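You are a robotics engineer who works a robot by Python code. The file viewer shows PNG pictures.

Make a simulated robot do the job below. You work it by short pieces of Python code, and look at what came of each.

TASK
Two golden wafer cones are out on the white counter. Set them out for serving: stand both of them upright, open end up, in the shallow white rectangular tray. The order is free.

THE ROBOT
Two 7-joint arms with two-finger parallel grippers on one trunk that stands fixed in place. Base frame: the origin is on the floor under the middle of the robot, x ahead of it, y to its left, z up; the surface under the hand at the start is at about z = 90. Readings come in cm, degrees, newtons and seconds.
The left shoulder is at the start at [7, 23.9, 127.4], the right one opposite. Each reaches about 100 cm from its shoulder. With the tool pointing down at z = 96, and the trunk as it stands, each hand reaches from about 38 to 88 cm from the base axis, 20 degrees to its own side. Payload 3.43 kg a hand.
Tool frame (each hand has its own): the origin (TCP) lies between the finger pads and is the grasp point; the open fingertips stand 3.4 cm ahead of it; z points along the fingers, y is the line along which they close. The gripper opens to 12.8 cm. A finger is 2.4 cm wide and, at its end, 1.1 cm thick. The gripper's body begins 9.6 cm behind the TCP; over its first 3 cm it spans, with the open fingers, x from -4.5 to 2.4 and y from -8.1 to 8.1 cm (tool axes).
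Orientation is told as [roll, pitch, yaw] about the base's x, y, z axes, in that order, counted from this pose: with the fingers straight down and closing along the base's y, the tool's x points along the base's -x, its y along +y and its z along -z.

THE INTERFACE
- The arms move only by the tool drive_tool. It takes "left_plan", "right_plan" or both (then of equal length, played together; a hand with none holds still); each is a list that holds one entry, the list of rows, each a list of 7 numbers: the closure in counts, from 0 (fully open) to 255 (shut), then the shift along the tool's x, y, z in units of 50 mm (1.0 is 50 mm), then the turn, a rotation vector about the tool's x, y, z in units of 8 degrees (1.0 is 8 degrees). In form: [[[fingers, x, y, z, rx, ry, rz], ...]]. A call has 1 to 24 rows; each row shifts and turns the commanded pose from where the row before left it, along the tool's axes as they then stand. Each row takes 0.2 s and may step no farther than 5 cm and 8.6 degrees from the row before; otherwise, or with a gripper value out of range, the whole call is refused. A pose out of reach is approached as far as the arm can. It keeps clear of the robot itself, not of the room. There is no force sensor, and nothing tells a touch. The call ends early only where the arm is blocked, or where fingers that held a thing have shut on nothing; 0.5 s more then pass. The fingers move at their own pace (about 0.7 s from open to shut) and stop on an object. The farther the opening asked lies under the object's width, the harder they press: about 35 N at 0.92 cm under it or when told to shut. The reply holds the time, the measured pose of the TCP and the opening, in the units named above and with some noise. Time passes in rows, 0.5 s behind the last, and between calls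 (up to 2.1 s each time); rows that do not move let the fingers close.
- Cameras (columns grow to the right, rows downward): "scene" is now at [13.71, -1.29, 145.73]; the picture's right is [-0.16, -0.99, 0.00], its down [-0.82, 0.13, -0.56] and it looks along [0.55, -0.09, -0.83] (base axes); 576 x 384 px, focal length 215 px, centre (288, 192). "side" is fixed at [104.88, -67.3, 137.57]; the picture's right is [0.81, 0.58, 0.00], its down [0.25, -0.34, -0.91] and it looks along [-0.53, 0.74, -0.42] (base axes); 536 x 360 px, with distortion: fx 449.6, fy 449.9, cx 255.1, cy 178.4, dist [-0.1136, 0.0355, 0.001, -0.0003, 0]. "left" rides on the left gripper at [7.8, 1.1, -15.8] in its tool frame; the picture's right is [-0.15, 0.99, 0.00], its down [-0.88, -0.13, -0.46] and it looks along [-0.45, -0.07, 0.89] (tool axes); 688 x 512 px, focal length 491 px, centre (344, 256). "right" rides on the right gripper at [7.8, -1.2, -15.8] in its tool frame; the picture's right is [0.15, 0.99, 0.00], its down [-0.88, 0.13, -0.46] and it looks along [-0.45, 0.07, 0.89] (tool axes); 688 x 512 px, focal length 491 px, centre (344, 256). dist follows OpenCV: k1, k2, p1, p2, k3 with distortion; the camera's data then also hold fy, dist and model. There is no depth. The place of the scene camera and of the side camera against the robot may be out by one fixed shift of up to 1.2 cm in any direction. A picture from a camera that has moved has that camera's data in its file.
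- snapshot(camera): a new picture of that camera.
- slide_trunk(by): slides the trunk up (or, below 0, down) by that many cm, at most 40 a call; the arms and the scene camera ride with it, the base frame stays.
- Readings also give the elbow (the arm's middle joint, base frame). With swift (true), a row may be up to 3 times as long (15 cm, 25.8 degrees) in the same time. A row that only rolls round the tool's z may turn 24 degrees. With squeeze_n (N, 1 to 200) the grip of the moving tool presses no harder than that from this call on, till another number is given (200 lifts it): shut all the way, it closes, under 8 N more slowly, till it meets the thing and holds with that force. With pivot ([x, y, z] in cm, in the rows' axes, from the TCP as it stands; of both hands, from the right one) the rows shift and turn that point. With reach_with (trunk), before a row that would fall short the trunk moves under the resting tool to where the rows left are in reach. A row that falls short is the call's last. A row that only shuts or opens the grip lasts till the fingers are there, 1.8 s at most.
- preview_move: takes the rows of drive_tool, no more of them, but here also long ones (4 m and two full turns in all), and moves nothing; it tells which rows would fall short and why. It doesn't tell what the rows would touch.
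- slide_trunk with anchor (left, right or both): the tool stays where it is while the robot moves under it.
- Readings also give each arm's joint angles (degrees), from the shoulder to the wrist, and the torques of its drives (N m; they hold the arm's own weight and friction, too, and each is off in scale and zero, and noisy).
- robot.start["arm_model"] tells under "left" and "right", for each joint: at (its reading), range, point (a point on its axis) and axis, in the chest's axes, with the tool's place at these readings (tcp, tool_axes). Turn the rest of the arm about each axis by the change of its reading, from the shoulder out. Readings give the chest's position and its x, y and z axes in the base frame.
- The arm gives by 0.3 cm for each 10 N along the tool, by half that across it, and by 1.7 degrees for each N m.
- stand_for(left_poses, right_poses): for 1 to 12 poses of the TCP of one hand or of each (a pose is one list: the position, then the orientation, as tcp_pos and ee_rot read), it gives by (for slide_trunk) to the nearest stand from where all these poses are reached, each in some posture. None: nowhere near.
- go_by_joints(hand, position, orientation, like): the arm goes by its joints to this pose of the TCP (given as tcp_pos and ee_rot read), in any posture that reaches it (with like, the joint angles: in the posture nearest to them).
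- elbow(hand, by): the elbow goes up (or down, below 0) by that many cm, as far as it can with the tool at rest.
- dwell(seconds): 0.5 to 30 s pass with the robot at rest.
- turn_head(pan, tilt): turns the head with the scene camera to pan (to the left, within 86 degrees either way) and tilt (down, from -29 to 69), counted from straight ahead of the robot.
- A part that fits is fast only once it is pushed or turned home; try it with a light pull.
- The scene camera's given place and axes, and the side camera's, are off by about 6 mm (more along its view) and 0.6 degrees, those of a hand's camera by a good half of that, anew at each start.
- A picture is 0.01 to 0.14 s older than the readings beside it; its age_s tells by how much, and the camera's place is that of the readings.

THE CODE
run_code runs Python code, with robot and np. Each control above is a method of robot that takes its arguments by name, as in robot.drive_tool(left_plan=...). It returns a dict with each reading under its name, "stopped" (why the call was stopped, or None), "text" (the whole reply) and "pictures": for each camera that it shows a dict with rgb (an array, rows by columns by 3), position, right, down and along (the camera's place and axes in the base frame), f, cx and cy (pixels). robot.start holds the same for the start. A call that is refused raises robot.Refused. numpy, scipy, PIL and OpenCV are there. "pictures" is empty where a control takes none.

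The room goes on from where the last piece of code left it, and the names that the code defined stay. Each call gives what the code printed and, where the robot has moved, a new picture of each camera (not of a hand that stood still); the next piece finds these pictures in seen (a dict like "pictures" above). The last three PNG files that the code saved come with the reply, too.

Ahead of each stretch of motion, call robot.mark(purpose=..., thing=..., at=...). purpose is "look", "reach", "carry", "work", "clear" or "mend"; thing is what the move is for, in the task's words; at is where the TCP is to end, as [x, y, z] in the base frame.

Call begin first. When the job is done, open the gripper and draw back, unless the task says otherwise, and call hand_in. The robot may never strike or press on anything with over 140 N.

Request:
begin()

```text
The code runs in /workdir/runs/start0.
clock: 0.0
left_tcp_pos: [69.07, 27.05, 116.36]
left_ee_rot: [0.0, 0.1, 0.1]
left_gripper_width: 12.81
left_joint angles: [92.6, 36.6, -73.5, 80.7, -91.0, 108.0, -135.8]
left_joint torques: [27.5, 2.37, 11.13, 3.54, -0.37, -0.45, -0.34]
left_elbow: [43.02, 47.01, 129.79]
right_tcp_pos: [65.26, -29.4, 115.75]
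right_ee_rot: [-0.1, 0.1, 0.1]
right_gripper_width: 12.8
right_joint angles: [90.6, 42.5, -71.6, 89.6, -89.8, 108.7, -132.8]
right_joint torques: [23.54, 1.19, 5.72, 3.25, -0.44, 0.36, -0.24]
right_elbow: [40.82, -50.71, 128.97]
trunk travel left (down, up): [-75.4, 18.6]
chest position: [0.58, 0.0, 127.42]
chest axes: [[1.0, 0.0004, -0.0048], [-0.0004, 1.0, 0.0001], [0.0048, -0.0001, 1.0]]
head pan, tilt: [-9.0, 55.9]
at 0 s; pictures: scene, right, left, side
```

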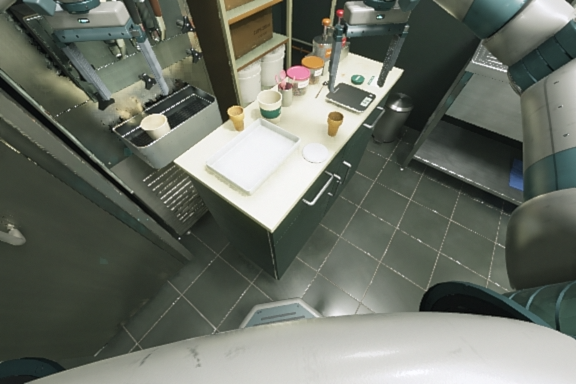

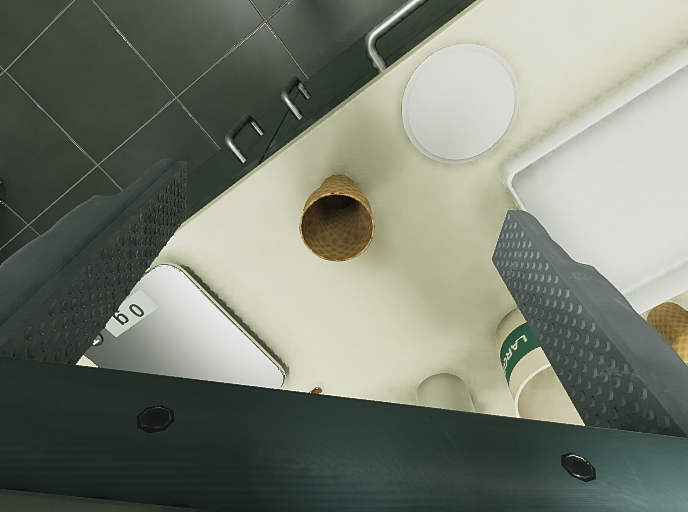

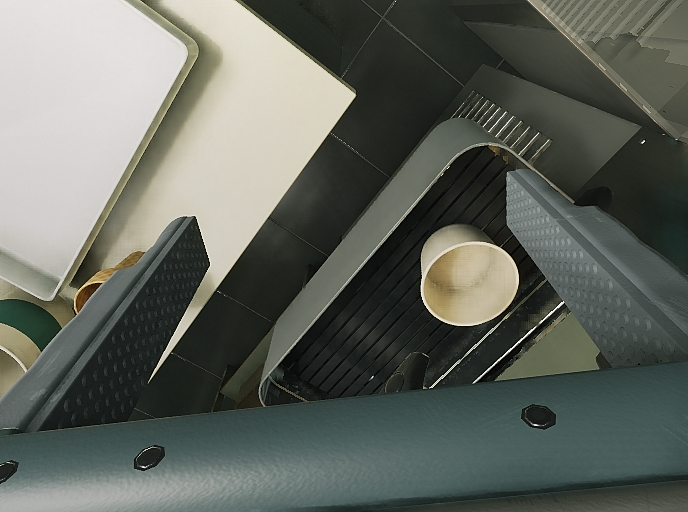

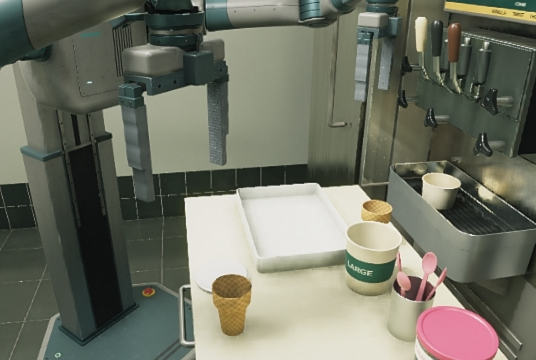

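```python
from PIL import Image
import cv2
S=robot.start
print(S.keys())
for k,p in S['pictures'].items():
    print(k,{a:(b if a!='rgb' else b.shape) for a,b in p.items()})
print(S['arm_model'])
def crop(p,box,s,name):
    im=Image.fromarray(p['rgb']).crop(box); im=im.resize((im.width*s,im.height*s),Image.BICUBIC); im.save(name)
P=S['pictures']
crop(P['scene'],(160,30,400,250),5,'a.png')
crop(P['side'],(170,160,460,360),4,'b.png')
```

```text
dict_keys(['stopped', 'text', 'clock', 'left_tcp_pos', 'left_ee_rot', 'left_gripper_width', 'left_joint angles', 'left_joint torques', 'left_elbow', 'right_tcp_pos', 'right_ee_rot', 'right_gripper_width', 'right_joint angles', 'right_joint torques', 'right_elbow', 'trunk travel left (down, up)', 'chest position', 'chest axes', 'head pan, tilt', 'pictures', 'arm_model'])
scene {'position': array([ 13.71,  -1.29, 145.73]), 'right': array([-1.568e-01, -9.876e-01,  6.000e-04]), 'down': array([-0.8209,  0.13  , -0.5561]), 'along': array([ 0.5492, -0.0877, -0.8311]), 'f': 215.3, 'cx': 288.0, 'cy': 192.0, 'age_s': 0.023, 'rgb': (384, 576, 3)}
right {'position': array([ 57.58, -30.69, 131.63]), 'right': array([-1.462e-01,  9.893e-01,  3.000e-04]), 'down': array([0.8808, 0.1301, 0.4554]), 'along': array([ 0.4505,  0.0669, -0.8903]), 'f': 490.9, 'cx': 344.0, 'cy': 256.0, 'age_s': 0.035, 'rgb': (512, 688, 3)}
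left {'position': array([ 61.31,  28.17, 132.41]), 'right': array([1.446e-01, 9.894e-01, 4.000e-04]), 'down': array([ 0.8808, -0.129 ,  0.4558]), 'along': array([ 0.451 , -0.0656, -0.8902]), 'f': 490.9, 'cx': 344.0, 'cy': 256.0, 'age_s': 0.049, 'rgb': (512, 688, 3)}
side {'position': array([104.88, -67.3 , 137.57]), 'right': array([0.8145, 0.5802, 0.    ]), 'down': array([ 0.2458, -0.345 , -0.9059]), 'along': array([-0.5256,  0.7378, -0.4236]), 'f': 449.6, 'cx': 255.1, 'cy': 178.4, 'fy': 449.9, 'dist': array([-0.1136,  0.0355,  0.001 , -0.0003,  0.    ]), 'model': 'radial', 'age_s': 0.026, 'rgb': (360, 536, 3)}
{'left': {'at': [92.58, 36.64, -73.5, 80.66, -91.03, 107.99, -135.81], 'range': [[-66.0, 170.0], [-23.0, 147.0], [-147.0, 147.0], [2.0, 144.0], [-164.0, 164.0], [-115.0, 115.0], [-172.0, 172.0]], 'point': [[6.39, 16.35, 0.06], [6.39, 23.96, 0.06], [16.69, 31.63, 0.58], [42.54, 47.02, 2.79], [52.15, 42.22, 6.14], [67.72, 27.06, 13.35], [67.77, 27.06, 7.85]], 'axis': [[0.0, -1.0, 0.0001], [-0.0498, 0.0001, 0.9988], [-0.8014, -0.5968, -0.0399], [0.2171, -0.228, -0.9491], [-0.6801, 0.6622, -0.3147], [0.6963, 0.7178, 0.0057], [-0.0083, 0.0001, 1.0]], 'slides': [False, False, False, False, False, False, False], 'tcp': [67.92, 27.06, -10.25], 'tool_axes': [[-1.0, -0.0011, -0.0083], [-0.0011, 1.0, -0.0002], [0.0083, -0.0001, -1.0]]}, 'right': {'at': [90.61, 42.52, -71.59, 89.62, -89.82, 108.7, -132.78], 'range': [[-66.0, 170.0], [-23.0, 147.0], [-147.0, 147.0], [2.0, 144.0], [-164.0, 164.0], [-115.0, 115.0], [-172.0, 172.0]], 'point': [[6.39, -16.31, 0.07], [6.39, -23.93, 0.07], [15.86, -32.61, 0.22], [40.04, -50.59, 1.63], [49.34, -45.33, 5.17], [64.01, -29.43, 12.62], [64.06, -29.43, 7.12]], 'axis': [[0.0, -1.0, 0.0001], [0.0155, -0.0001, -0.9999], [0.737, -0.6758, 0.0115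], [-0.2281, -0.2327, 0.9454], [0.6411, 0.6949, 0.3257], [-0.7335, 0.6797, -0.0064], [0.0084, -0.0003, -1.0]], 'slides': [False, False, False, False, False, False, False], 'tcp': [64.21, -29.43, -10.98], 'tool_axes': [[-1.0, 0.0007, -0.0084], [0.0007, 1.0, -0.0003], [0.0084, -0.0003, -1.0]]}}
at 0 s; pictures: a.png, b.png
```

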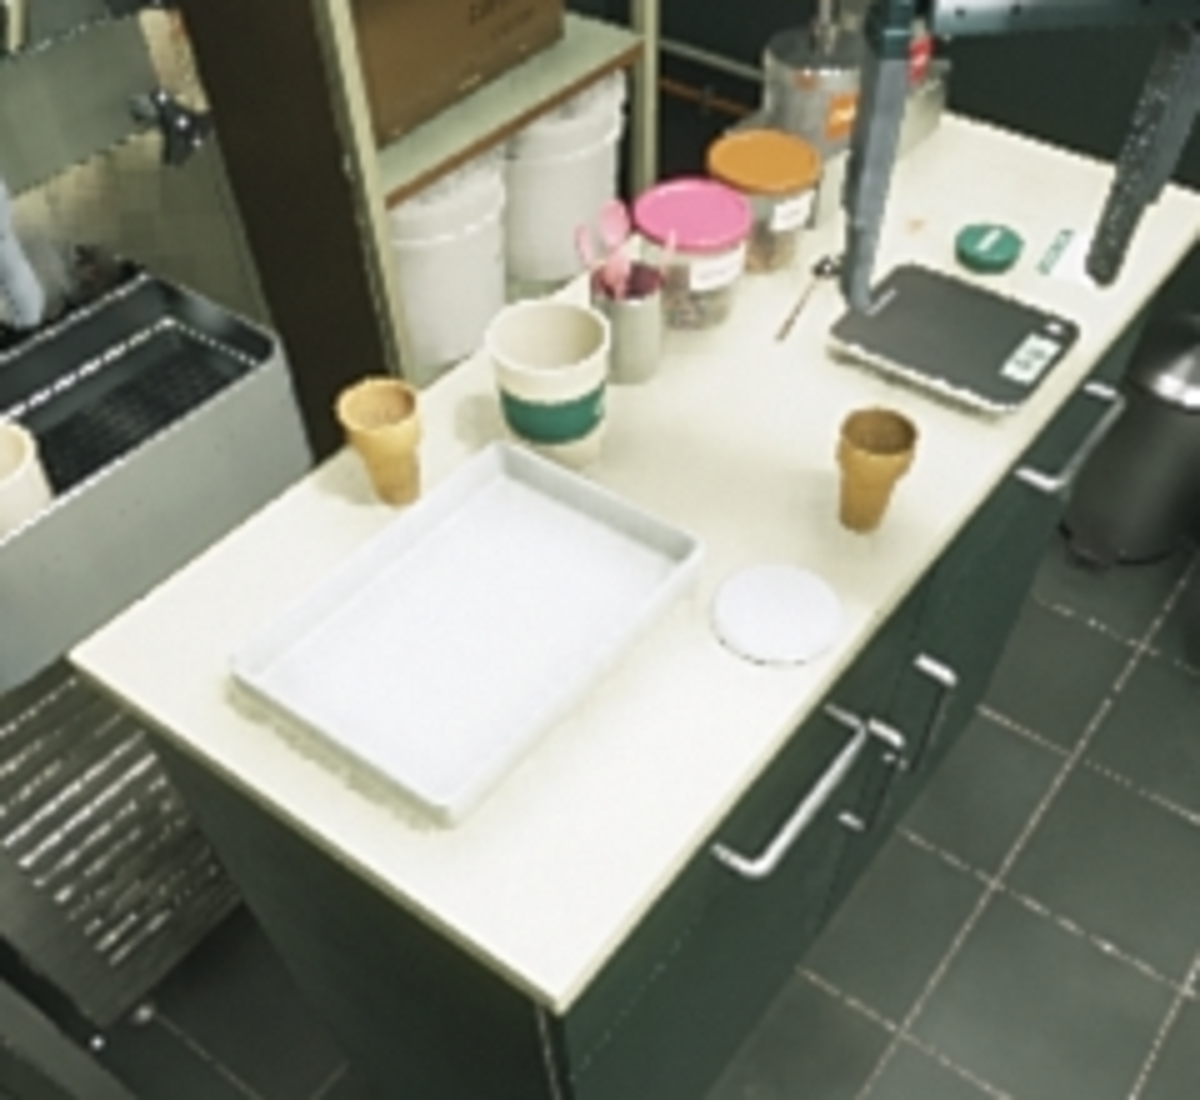

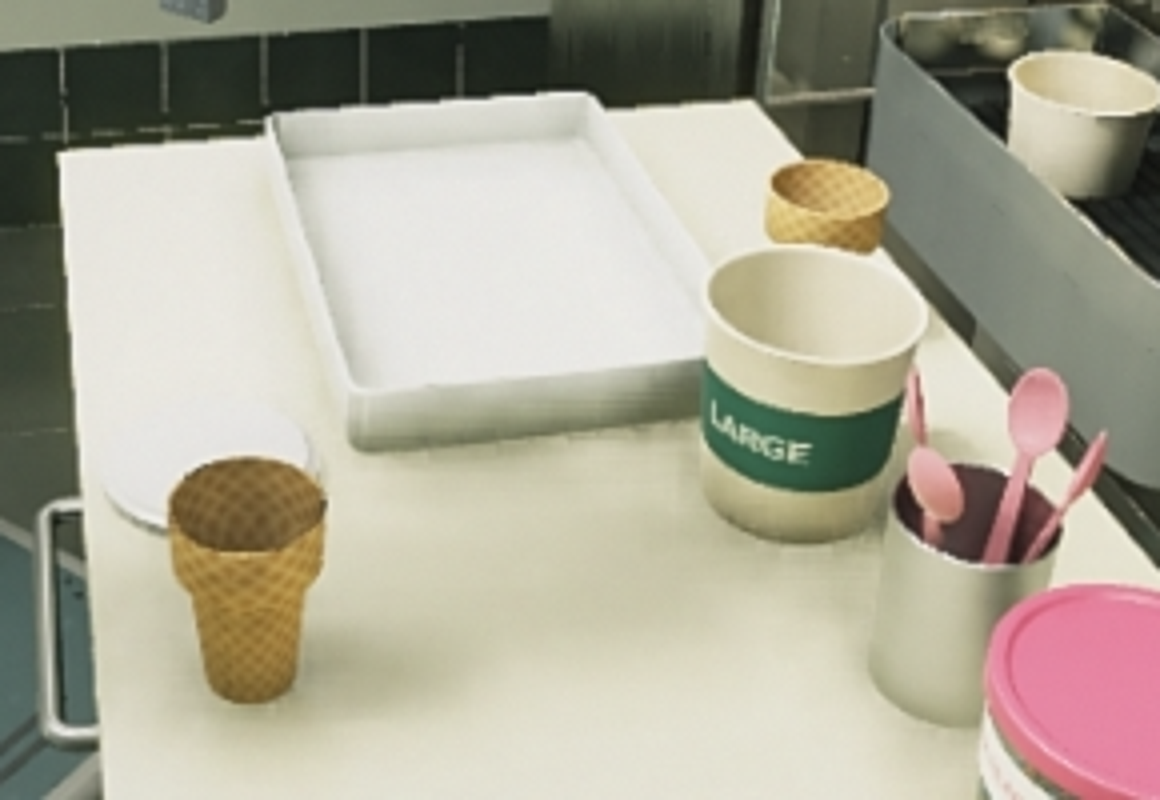

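```python
def ray(p,u,v):
    if 'dist' in p:
        K=np.array([[p['f'],0,p['cx']],[0,p['fy'],p['cy']],[0,0,1]])
        x,y=cv2.undistortPoints(np.array([[[u,v]]],float),K,np.array(p['dist']))[0,0]
    else:
        x,y=(u-p['cx'])/p['f'],(v-p['cy'])/p['f']
    d=p['along']+x*p['right']+y*p['down']
    return np.array(p['position']),d/np.linalg.norm(d)
def onz(p,u,v,z):
    o,d=ray(p,u,v); return o+d*(z-o[2])/d[2]
def proj(p,X):
    X=np.atleast_2d(X)-p['position']
    c=np.stack([X@p['right'],X@p['down'],X@p['along']],1)
    if 'dist' in p:
        K=np.array([[p['f'],0,p['cx']],[0,p['fy'],p['cy']],[0,0,1]])
        return cv2.projectPoints(c,np.zeros(3),np.zeros(3),K,np.array(p['dist']))[0][:,0]
    return np.stack([p['cx']+p['f']*c[:,0]/c[:,2],p['cy']+p['f']*c[:,1]/c[:,2]],1)
def tri(*obs):
    A=np.zeros((3,3));b=np.zeros(3);R=[]
    for p,u,v in obs:
        o,d=ray(p,u,v);M=np.eye(3)-np.outer(d,d);A+=M;b+=M@o;R.append((o,M))
    X=np.linalg.solve(A,b)
    return X.round(2),[round(float(np.linalg.norm(M@(X-o))),2) for o,M in R]
sc=lambda x,y:(P['scene'],160+x/5,30+y/5)
sd=lambda x,y:(P['side'],170+x/4,160+y/4)
print('A rim',tri(sc(878,432),sd(247,503),(P['right'],337.5,227.5)))
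print('A rim',tri(sc(878,432),(P['right'],337.5,227.5)),tri(sd(247,503),(P['right'],337.5,227.5)))
print('B rim',tri(sc(378,402),sd(828,187)))
print('cup rim',tri(sc(547,335),sd(816,304)))
print('tray',tri(sc(703,543),sd(352,392),(P['right'],503,172)))
print('tray',tri(sc(450,815),sd(268,116)))
print('tray',tri(sc(229,665),sd(592,92),(P['left'],197,45)))
print('tray',tri(sc(501,442),(P['left'],52,300)))
print('counter',tri(sc(70,656),sd(753,100),(P['left'],356,94)))
print('counter',tri(sc(561,1007),sd(59,153)))
crop(P['right'],(270,150,410,290),7,'a.png')
crop(P['left'],(0,200,200,400),5,'b.png')
```

```text
A rim (array([ 73.18, -28.33,  97.75]), [1.03, 0.12, 0.95])
A rim (array([ 72.92, -28.23,  98.12]), [0.98, 0.98]) (array([ 72.85, -28.63,  97.43]), [0.43, 0.43])
B rim (array([81.34,  6.06, 98.12]), [0.89, 0.89])
cup rim (array([85.52, -6.39, 99.53]), [0.75, 0.75])
tray (array([ 68.54, -15.37,  93.25]), [1.29, 0.22, 1.16])
tray (array([49.58,  3.93, 93.05]), [0.39, 0.39])
tray (array([62.72, 17.13, 93.34]), [0.65, 0.52, 0.36])
tray (array([81.17, -1.57, 94.68]), [0.17, 0.17])
counter (array([68.2 , 28.51, 90.09]), [0.99, 0.74, 0.37])
counter (array([38.19, -1.13, 89.37]), [0.46, 0.46])
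at 0 s; pictures: a.png, b.png
```

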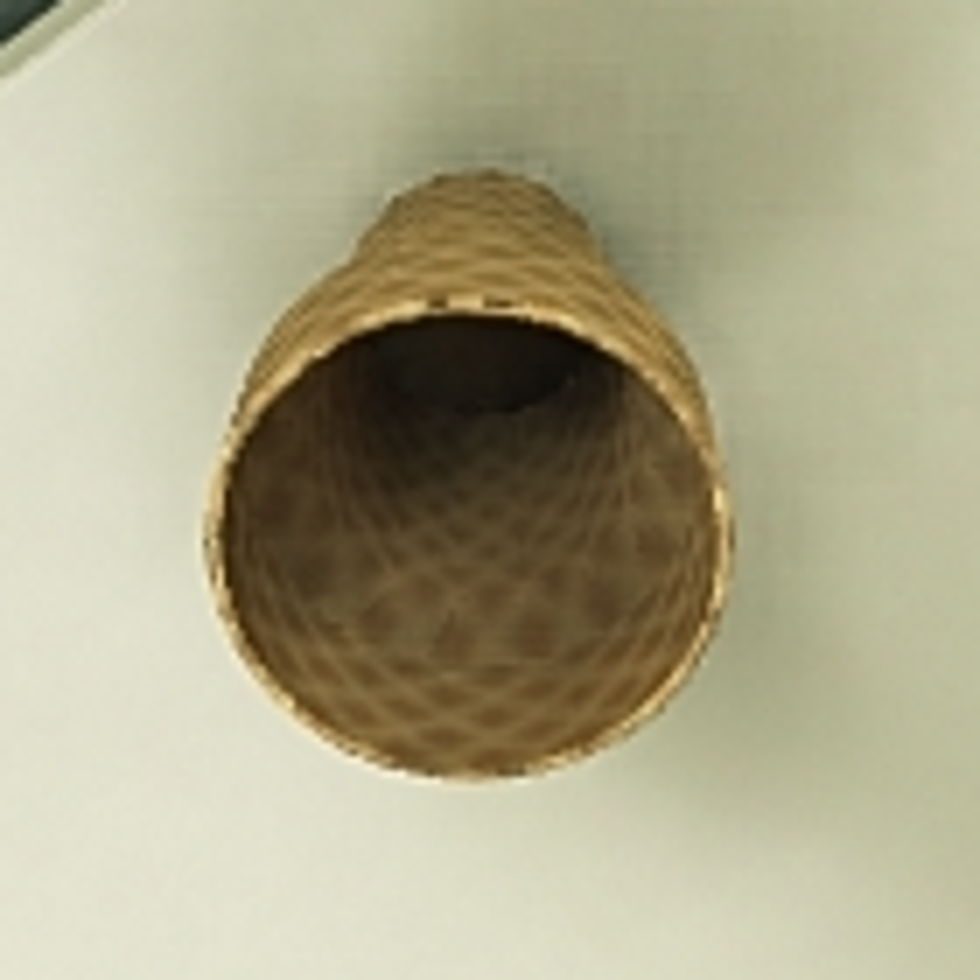

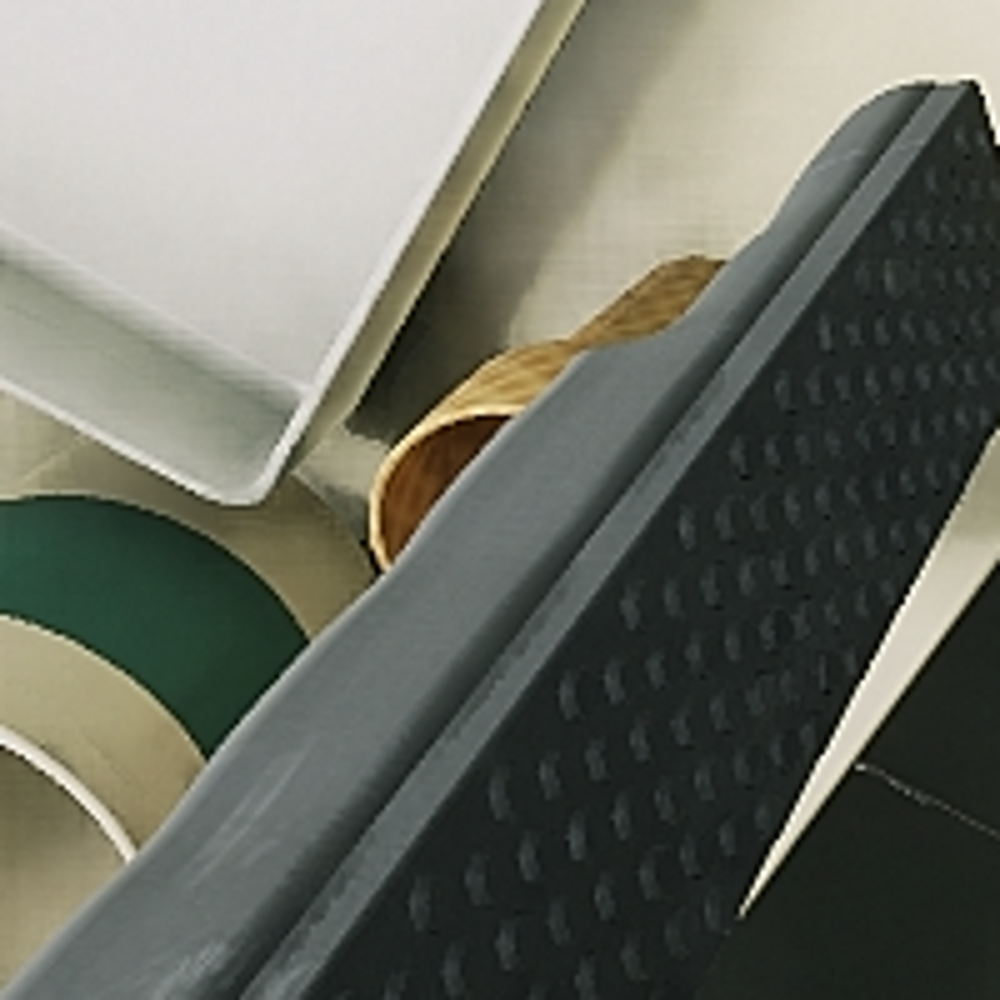

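```python
crop(P['scene'],(40,0,300,190),5,'a.png')
crop(P['side'],(330,0,536,300),4,'b.png')
print('drip near corner',tri(sc(277,345),(P['left'],262,392)))
print('drip far corner',tri((P['scene'],112,129),(P['left'],480,143),(P['side'],392,166)))
for z in (89.5,90,90.5):
    print(z,'A base',onz(P['right'],270+480/7,150+298/7,z),onz(*sd(252,676),z),onz(*sc(861,515),z),'B base',onz(*sc(399,490),z))
for z in (97.3,97.8,98.3):
    print(z,'A rim',onz(P['right'],270+469/7,150+540/7,z),onz(*sd(247,503),z),onz(*sc(878,432),z),'B rim',onz(*sc(378,402),z),onz(*sd(828,187),z))
```

```text
drip near corner (array([94.18, 14.94, 95.56]), [0.47, 0.47])
drip far corner (array([72.82, 39.12, 96.92]), [6.62, 2.6, 4.71])
89.5 A base [ 72.59665931 -28.95224264  89.5       ] [ 73.10517066 -28.33558633  89.5       ] [ 75.19196094 -28.30965557  89.5       ] B base [83.65244429  6.71087796 89.5       ]
90 A base [ 72.41844118 -28.97286639  90.        ] [ 73.43567648 -28.74087459  90.        ] [ 74.64526024 -28.06939543  90.        ] B base [83.03051254  6.63973375 90.        ]
90.5 A base [ 72.24022305 -28.99349014  90.5       ] [ 73.7661823  -29.14616286  90.5       ] [ 74.09855954 -27.82913529  90.5       ] B base [82.4085808   6.56858954 90.5       ]
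97.3 A rim [ 72.58393436 -29.00002196  97.3       ] [ 72.89598057 -28.05876032  97.3       ] [ 74.8690304  -28.08332945  97.3       ] B rim [83.8391449   6.78003952 97.3       ] [80.84244492  5.90577811 97.3       ]
97.8 A rim [ 72.36540924 -29.02463568  97.8       ] [ 73.29310026 -28.54598703  97.8       ] [ 74.2376136  -27.80671031  97.8       ] B rim [83.11511904  6.69672298 97.8       ] [81.14089979  4.99684121 97.8       ]
98.3 A rim [ 72.14688413 -29.0492494   98.3       ] [ 73.69021994 -29.03321375  98.3       ] [ 73.60619681 -27.53009117  98.3       ] B rim [82.39109318  6.61340645 98.3       ] [81.43935466  4.08790431 98.3       ]
at 0 s; pictures: a.png, b.png
```

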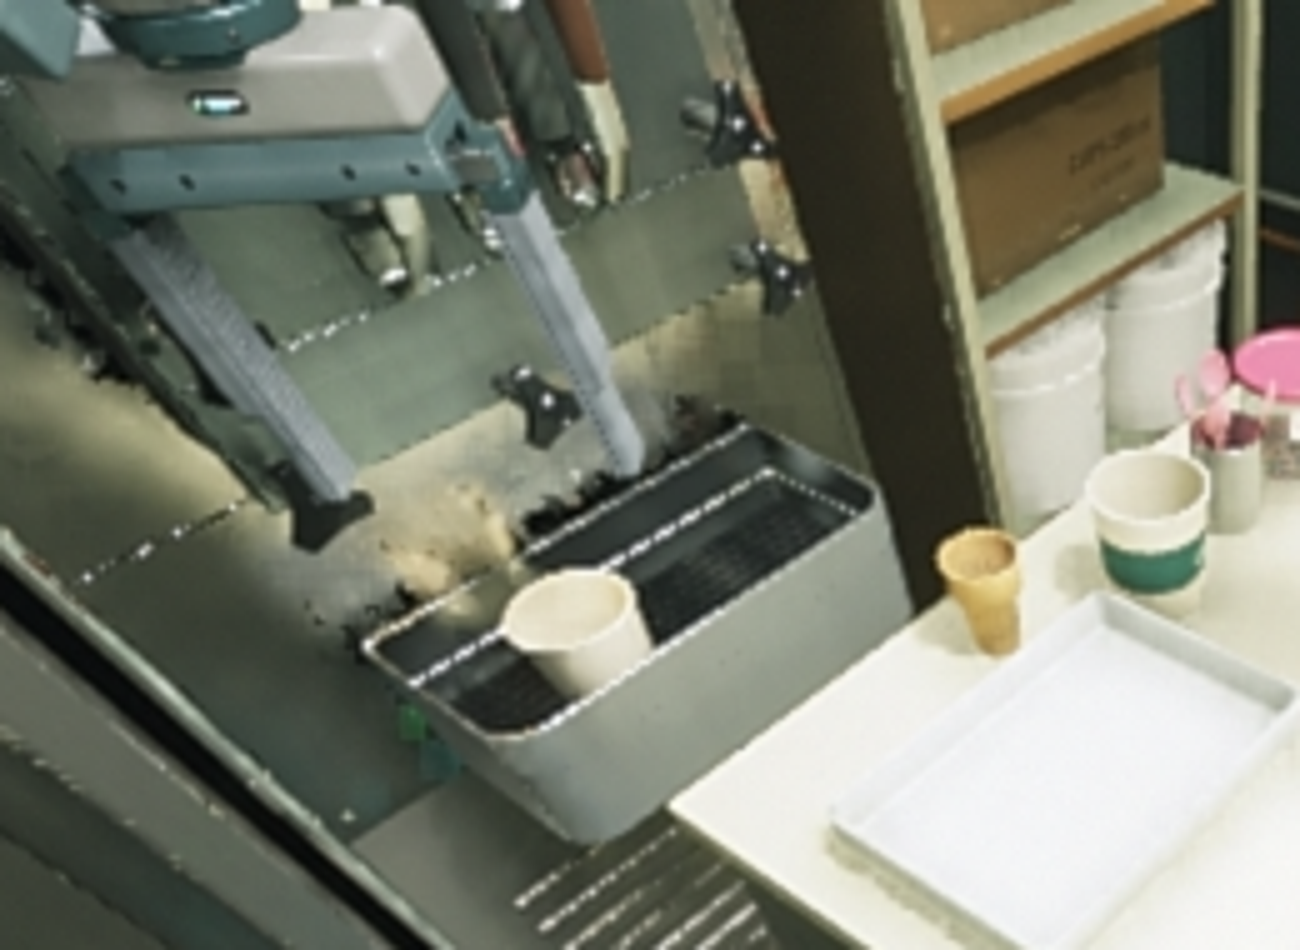

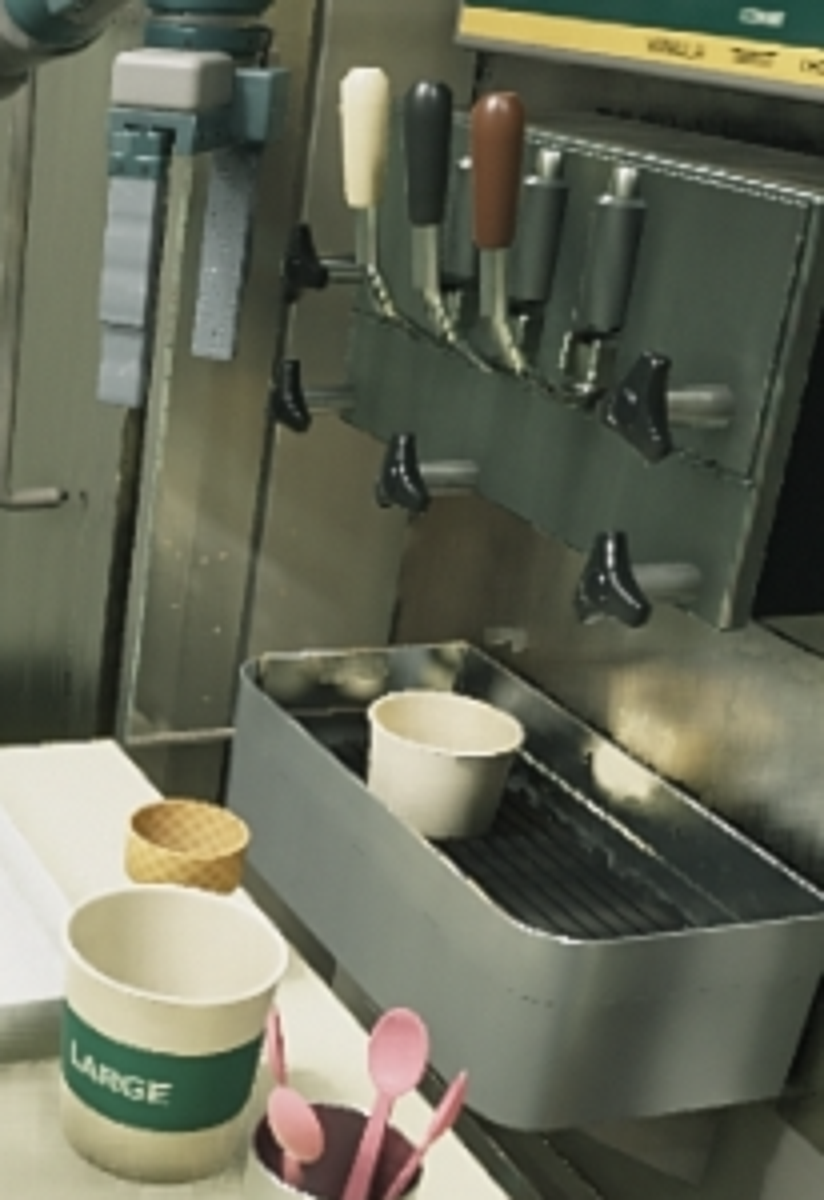

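```python
s2=lambda x,y:(P['scene'],40+x/5,y/5)
d2=lambda x,y:(P['side'],330+x/4,y/4)
print('knob up',tri(s2(735,122),d2(640,405)))
print('knob low',tri(s2(778,275),d2(610,582)))
print('knob mid',tri(s2(540,405),d2(402,475)))
print('brown lever bottom',tri(s2(592,80),d2(494,247)))
X=tri(s2(592,80),d2(494,247))[0]
print(proj(P['side'],X+[0,0,8.5]),d2(498,92)[1:])
from scipy.spatial.transform import Rotation as Rot, Slerp
R0=np.diag([-1.,1,-1])
def Rof(rpy): return Rot.from_euler('xyz',rpy,degrees=True).as_matrix()@R0
def rows_from(p0,Ra,poses):
    rows=[];p=np.array(p0,float);R=Ra
    for q,Rq,g in poses:
        d=R.T@(np.array(q)-p)/5; w=Rot.from_matrix(R.T@Rq).as_rotvec(degrees=True)/8
        rows.append([float(g),*map(float,d),*map(float,w)]);p=np.array(q,float);R=Rq
    return rows
def bez(ctrl,n,ease=True):
    from math import comb
    c=np.array(ctrl,float);k=len(c)-1
    t=np.linspace(0,1,400)
    B=sum(comb(k,i)*(t**i*(1-t)**(k-i))[:,None]*c[i] for i in range(k+1))
    L=np.r_[0,np.cumsum(np.linalg.norm(np.diff(B,axis=0),axis=1))]
    s=np.arange(1,n+1)/n
    if ease: s=0.3*s+0.7*(3*s*s-2*s**3)
    return np.stack([np.interp(s*L[-1],L,B[:,i]) for i in range(3)],1),s
def path(p0,r0,ctrl,r1,g0,g1,n):
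    pts,s=bez([p0]+list(ctrl),n)
    sl=Slerp([0,1],Rot.from_matrix([Rof(r0),Rof(r1)]))
    return rows_from(p0,Rof(r0),[(q,sl(min(1,t)).as_matrix(),round(g0+(g1-g0)*t)) for q,t in zip(pts,s)])
for yaw in (-45,-20,0,20,45):
    r=path(S['left_tcp_pos'],S['left_ee_rot'],[[78,6,114],[81,6,98]],[0,0,yaw],0,70,14)
    print(yaw,robot.preview_move(left_plan=[r])['text'])
r=path(S['right_tcp_pos'],S['right_ee_rot'],[[72.4,-29,112],[72.4,-29,98]],[0,0,0],0,70,10)
print(robot.preview_move(right_plan=[r])['text'])
```

```text
knob up (array([ 95.48,  16.29, 118.87]), [1.02, 1.02])
knob low (array([ 95.74,  16.73, 110.45]), [0.87, 0.87])
knob mid (array([ 82.78,  29.86, 109.72]), [0.95, 0.95])
brown lever bottom (array([ 87.27,  21.  , 123.78]), [0.85, 0.85])
[[462.88245811   9.43678115]] (454.5, 23.0)
-45 left hand would fall short: row 10, 11, 12, 13, 14 (row 10: joint 7 at its end (1 is at the shoulder); short by 2.6 cm and 4.0 degrees; another posture of the arm reaches the last pose; with reach_with the robot looks for a place from which the rows are in reach)
-20 every row is in reach
0 every row is in reach
20 every row is in reach
45 every row is in reach
every row is in reach
at 0 s; pictures: scene, side
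```

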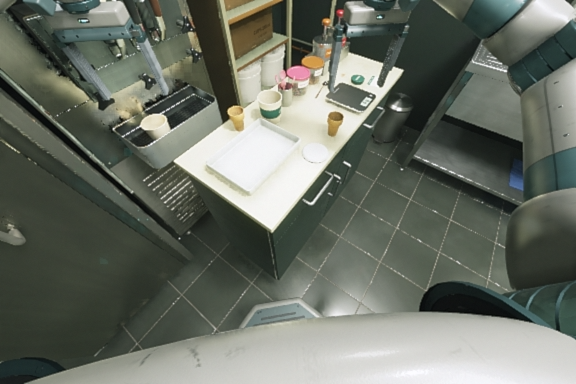

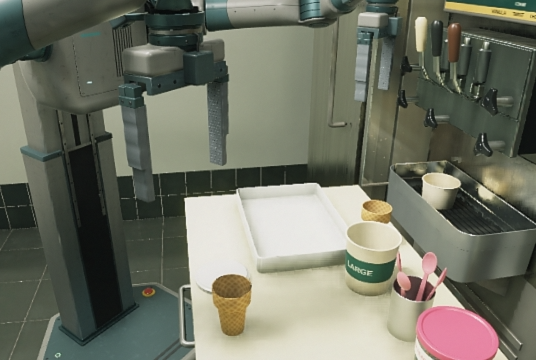

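```python
robot.mark(purpose="reach",thing="golden wafer cone",at=[72.4,-29.0,97.6])
r=path(S['right_tcp_pos'],S['right_ee_rot'],[[71.5,-29,112],[72.4,-29,104.5]],[0,0,0],0,65,7)
o=robot.drive_tool(right_plan=[r]);print(o['text'])
```

```text
clock: 2.8
left_tcp_pos: [69.11, 27.07, 116.36]
left_ee_rot: [0.0, 0.1, 0.1]
left_gripper_width: 12.81
left_joint angles: [92.3, 36.7, -73.6, 80.8, -91.2, 107.7, -135.8]
left_joint torques: [27.44, 2.06, 11.07, 3.64, -0.39, -0.46, -0.37]
left_elbow: [43.33, 47.22, 130.26]
right_tcp_pos: [72.55, -29.1, 104.77]
right_ee_rot: [-0.1, -0.1, 0.1]
right_gripper_width: 9.49
right_joint angles: [85.7, 36.6, -80.7, 74.7, -95.4, 95.3, -142.5]
right_joint torques: [25.88, 2.99, 6.27, 4.09, -0.48, 0.31, -0.2]
right_elbow: [43.23, -46.99, 125.72]
right joints allow a turn about the tool's z of: [310.0, -20.0]
trunk travel left (down, up): [-75.4, 18.6]
chest position: [0.66, 0.02, 127.74]
chest axes: [[1.0, 0.0, -0.0049], [0.0, 1.0, 0.0], [0.0049, 0.0, 1.0]]
head pan, tilt: [-9.0, 55.9]
at 3 s; pictures: scene, right, side
```

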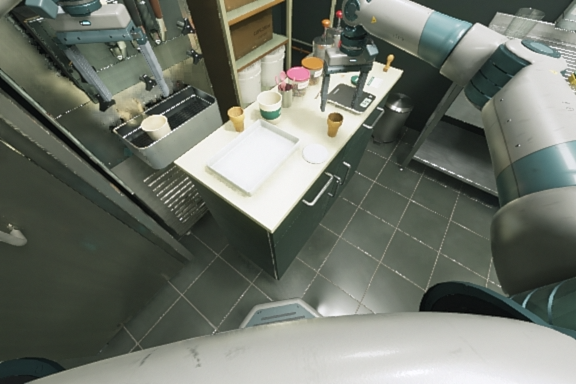

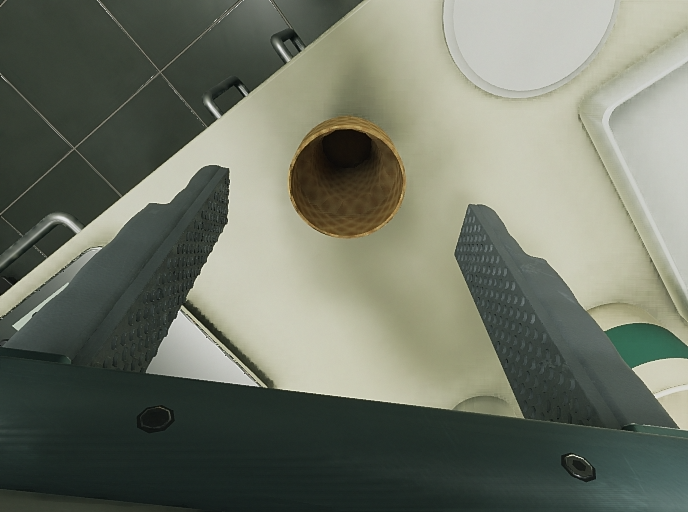

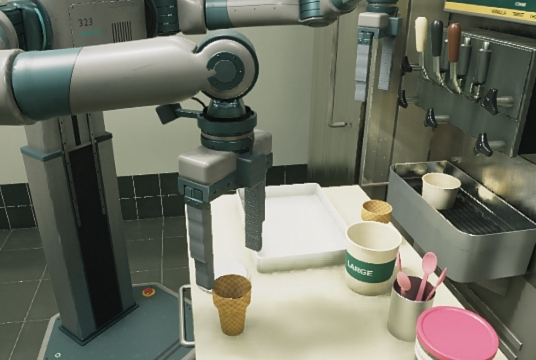

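```python
Q=dict(seen)
crop(Q['scene'],(350,35,420,105),12,'a.png')
crop(Q['right'],(270,100,420,250),6,'b.png')
print(tri((P['right'],270+469/7,150+540/7),(Q['right'],347.5,180)))
print(tri((P['right'],503,172),(Q['right'],601,117)))
# finger tips in the hand picture against the model
tcp=np.array(o['right_tcp_pos']);Rr=Rof(o['right_ee_rot']);w=o['right_gripper_width']
for sy in(-1,1):
  for sx in(1,-1): print(sy,sx,proj(Q['right'],tcp+Rr@[1.2*sx,sy*w/2,3.4]))
```

```text
(array([ 71.67, -29.09,  99.39]), [0.01, 0.01])
(array([ 67.8 , -16.05,  93.52]), [0.36, 0.36])
-1 1 [[231.54770321 171.52873038]]
-1 -1 [[229.08609008 225.69617774]]
1 1 [[460.96034459 203.8818645 ]]
1 -1 [[447.0239634  254.78974452]]
at 3 s; pictures: a.png, b.png
```

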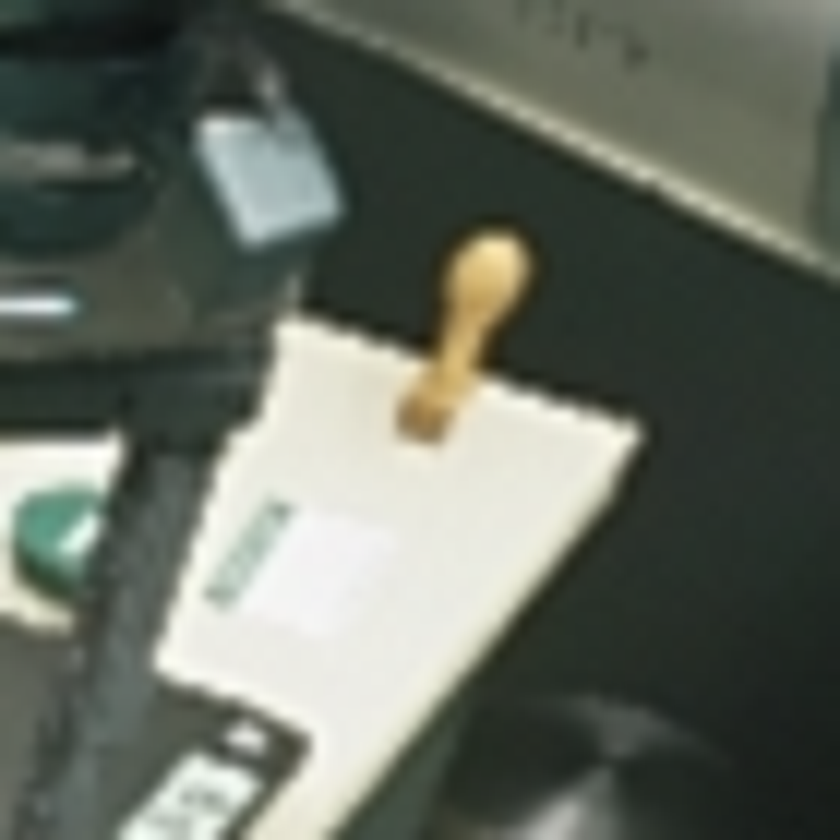

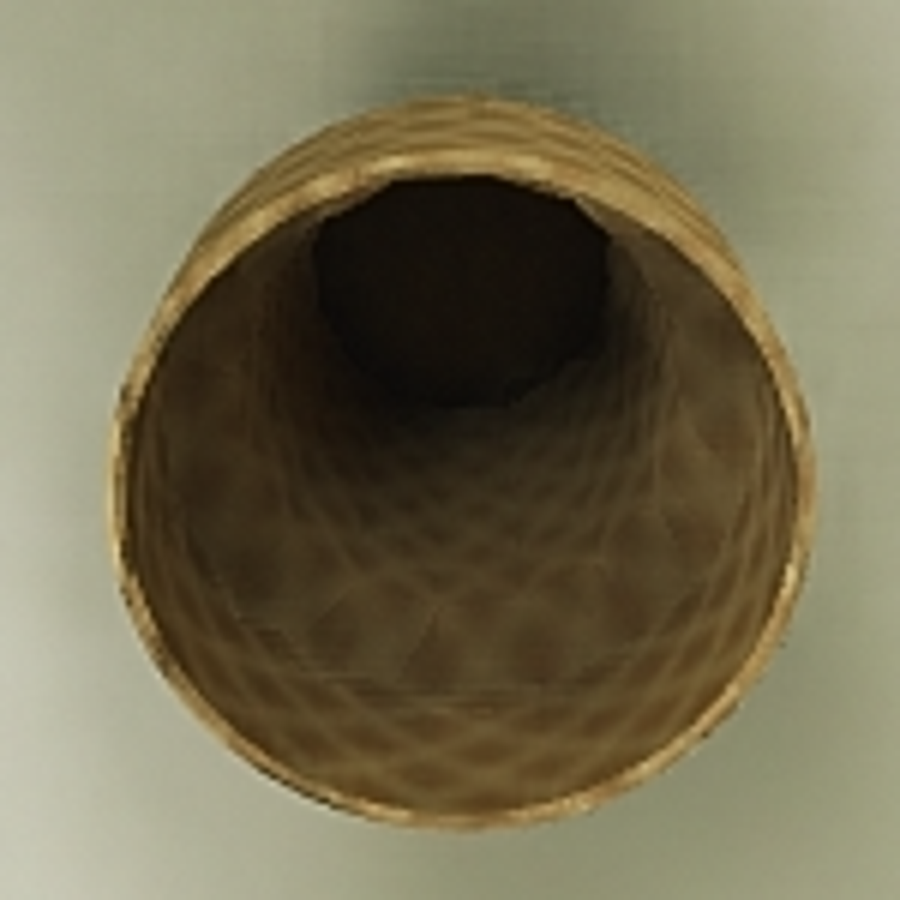

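```python
from scipy.optimize import least_squares
def circ(p,pts,z):
    X=np.array([onz(p,u,v,z)[:2] for u,v in pts])
    f=least_squares(lambda c:np.linalg.norm(X-c[:2],axis=1)-c[2],[*X.mean(0),3])
    return f.x.round(2)
p1=[(270+x/7,150+y/7) for x,y in [(203,545),(736,535),(470,784),(470,295),(285,712),(660,708)]]
p2=[(270+x/6,100+y/6) for x,y in [(107,495),(818,490),(460,832),(460,152),(215,738),(712,735)]]
for z in (97.5,98,98.5,99): print(z,circ(P['right'],p1,z),circ(Q['right'],p2,z))
for sy in(-1,1): print(proj(Q['side'],tcp+Rr@[0,sy*(w/2+0.55),3.4]))
crop(Q['side'],(170,220,290,345),8,'a.png')
```

```text
97.5 [ 72.58 -28.99   2.88] [ 72.56 -28.95   2.9 ]
98 [ 72.36 -29.02   2.84] [ 72.39 -28.98   2.84]
98.5 [ 72.14 -29.04   2.8 ] [ 72.22 -29.     2.78]
99 [ 71.92 -29.07   2.76] [ 72.05 -29.03   2.71]
[[198.06283952 284.88855283]]
[[247.4160009  247.04581907]]
at 3 s; pictures: a.png
```

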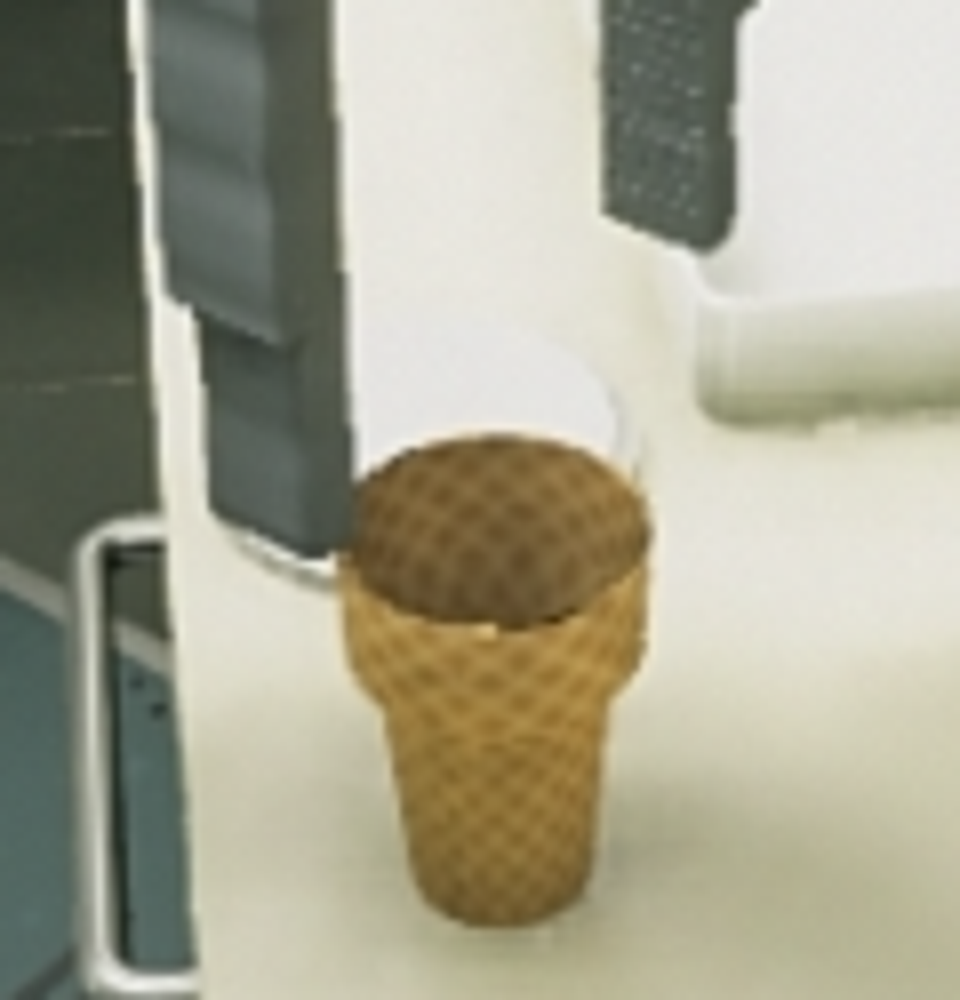

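```python
r=path(o['right_tcp_pos'],o['right_ee_rot'],[[72.5,-29.12,97.6]],[0,0,0],65,100,4)
r.append([255,0,0,0,0,0,0])
o=robot.drive_tool(right_plan=[r],squeeze_n=3);print(o['text'])
```

```text
clock: 9.1
left_tcp_pos: [69.12, 27.08, 116.36]
left_ee_rot: [0.0, 0.1, 0.1]
left_gripper_width: 12.81
left_joint angles: [92.3, 36.7, -73.6, 80.8, -91.2, 107.7, -135.8]
left_joint torques: [27.52, 2.16, 11.23, 3.46, -0.38, -0.45, -0.36]
left_elbow: [43.33, 47.22, 130.26]
right_tcp_pos: [72.4, -29.09, 97.35]
right_ee_rot: [0.2, 0.4, -0.3]
right_gripper_width: 0.0
right_joint angles: [80.0, 36.3, -82.0, 73.5, -98.0, 89.4, -143.0]
right_joint torques: [25.54, 3.32, 6.25, 3.69, -0.33, 0.32, -0.29]
right_elbow: [43.23, -46.44, 121.91]
right joints allow a turn about the tool's z of: [320.0, -20.0]
trunk travel left (down, up): [-75.8, 18.2]
chest position: [0.67, 0.02, 127.74]
chest axes: [[1.0, 0.0, -0.005], [0.0, 1.0, 0.0], [0.005, 0.0, 1.0]]
head pan, tilt: [-9.0, 55.9]
at 9 s; pictures: scene, right, side
```

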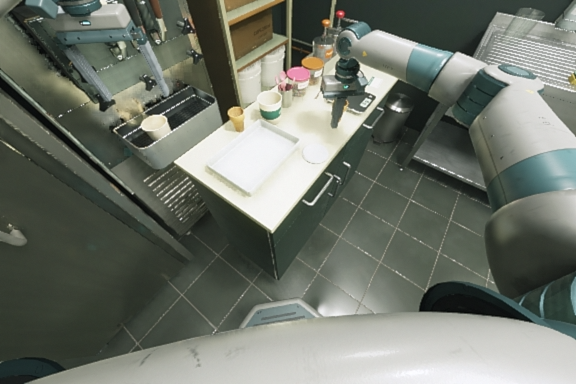

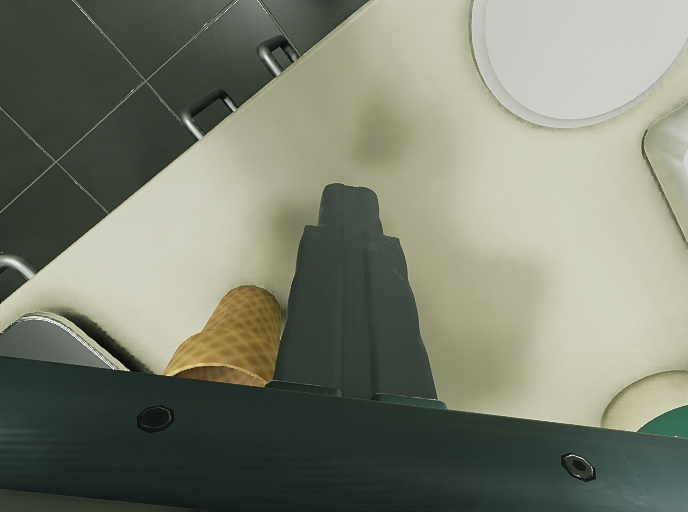

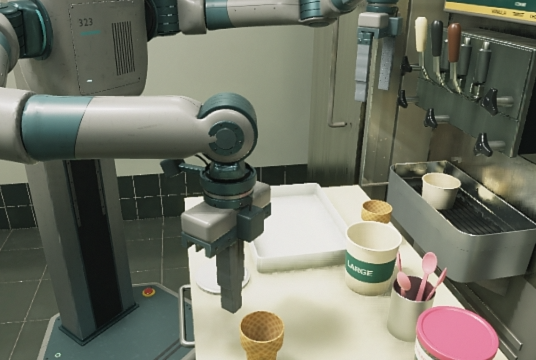

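```python
Q2=dict(seen)
a=robot.snapshot(camera='side');b=robot.snapshot(camera='right')
print(a['clock'],b['clock'])
Q3={'side':a['pictures']['side'],'right':b['pictures']['right']}
im=np.hstack([Q2['side']['rgb'][230:360,180:310],Q3['side']['rgb'][230:360,180:310]])
Image.fromarray(im).resize((im.shape[1]*6,im.shape[0]*6),Image.BICUBIC).save('a.png')
im=np.hstack([Q2['right']['rgb'][160:420,140:440],Q3['right']['rgb'][160:420,140:440]])
Image.fromarray(im).resize((im.shape[1]*3,im.shape[0]*3),Image.BICUBIC).save('b.png')
print(onz(Q2['right'],250,312,90),onz(Q2['side'],261.5,325,98))
```

```text
Traceback (most recent call last):
  File "code9", line 4, in <module>
    print(a['clock'],b['clock'])
          ~^^^^^^^^^
KeyError: 'clock'
at 9 s; pictures: none, as the robot has not moved
```

```python
Q3={'side':a['pictures']['side'],'right':b['pictures']['right']}
im=np.hstack([Q2['side']['rgb'][230:360,180:310],Q3['side']['rgb'][230:360,180:310]])
Image.fromarray(im).resize((im.shape[1]*6,im.shape[0]*6),Image.BICUBIC).save('a.png')
im=np.hstack([Q2['right']['rgb'][160:420,140:440],Q3['right']['rgb'][160:420,140:440]])
Image.fromarray(im).resize((im.shape[1]*3,im.shape[0]*3),Image.BICUBIC).save('b.png')
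print(onz(Q2['right'],250,312,90),onz(Q2['side'],261.5,325,98))
```

```text
[ 80.60057966 -33.2407813   90.        ] [ 81.15820711 -32.63738198  98.        ]
at 9 s; pictures: a.png, b.png
```

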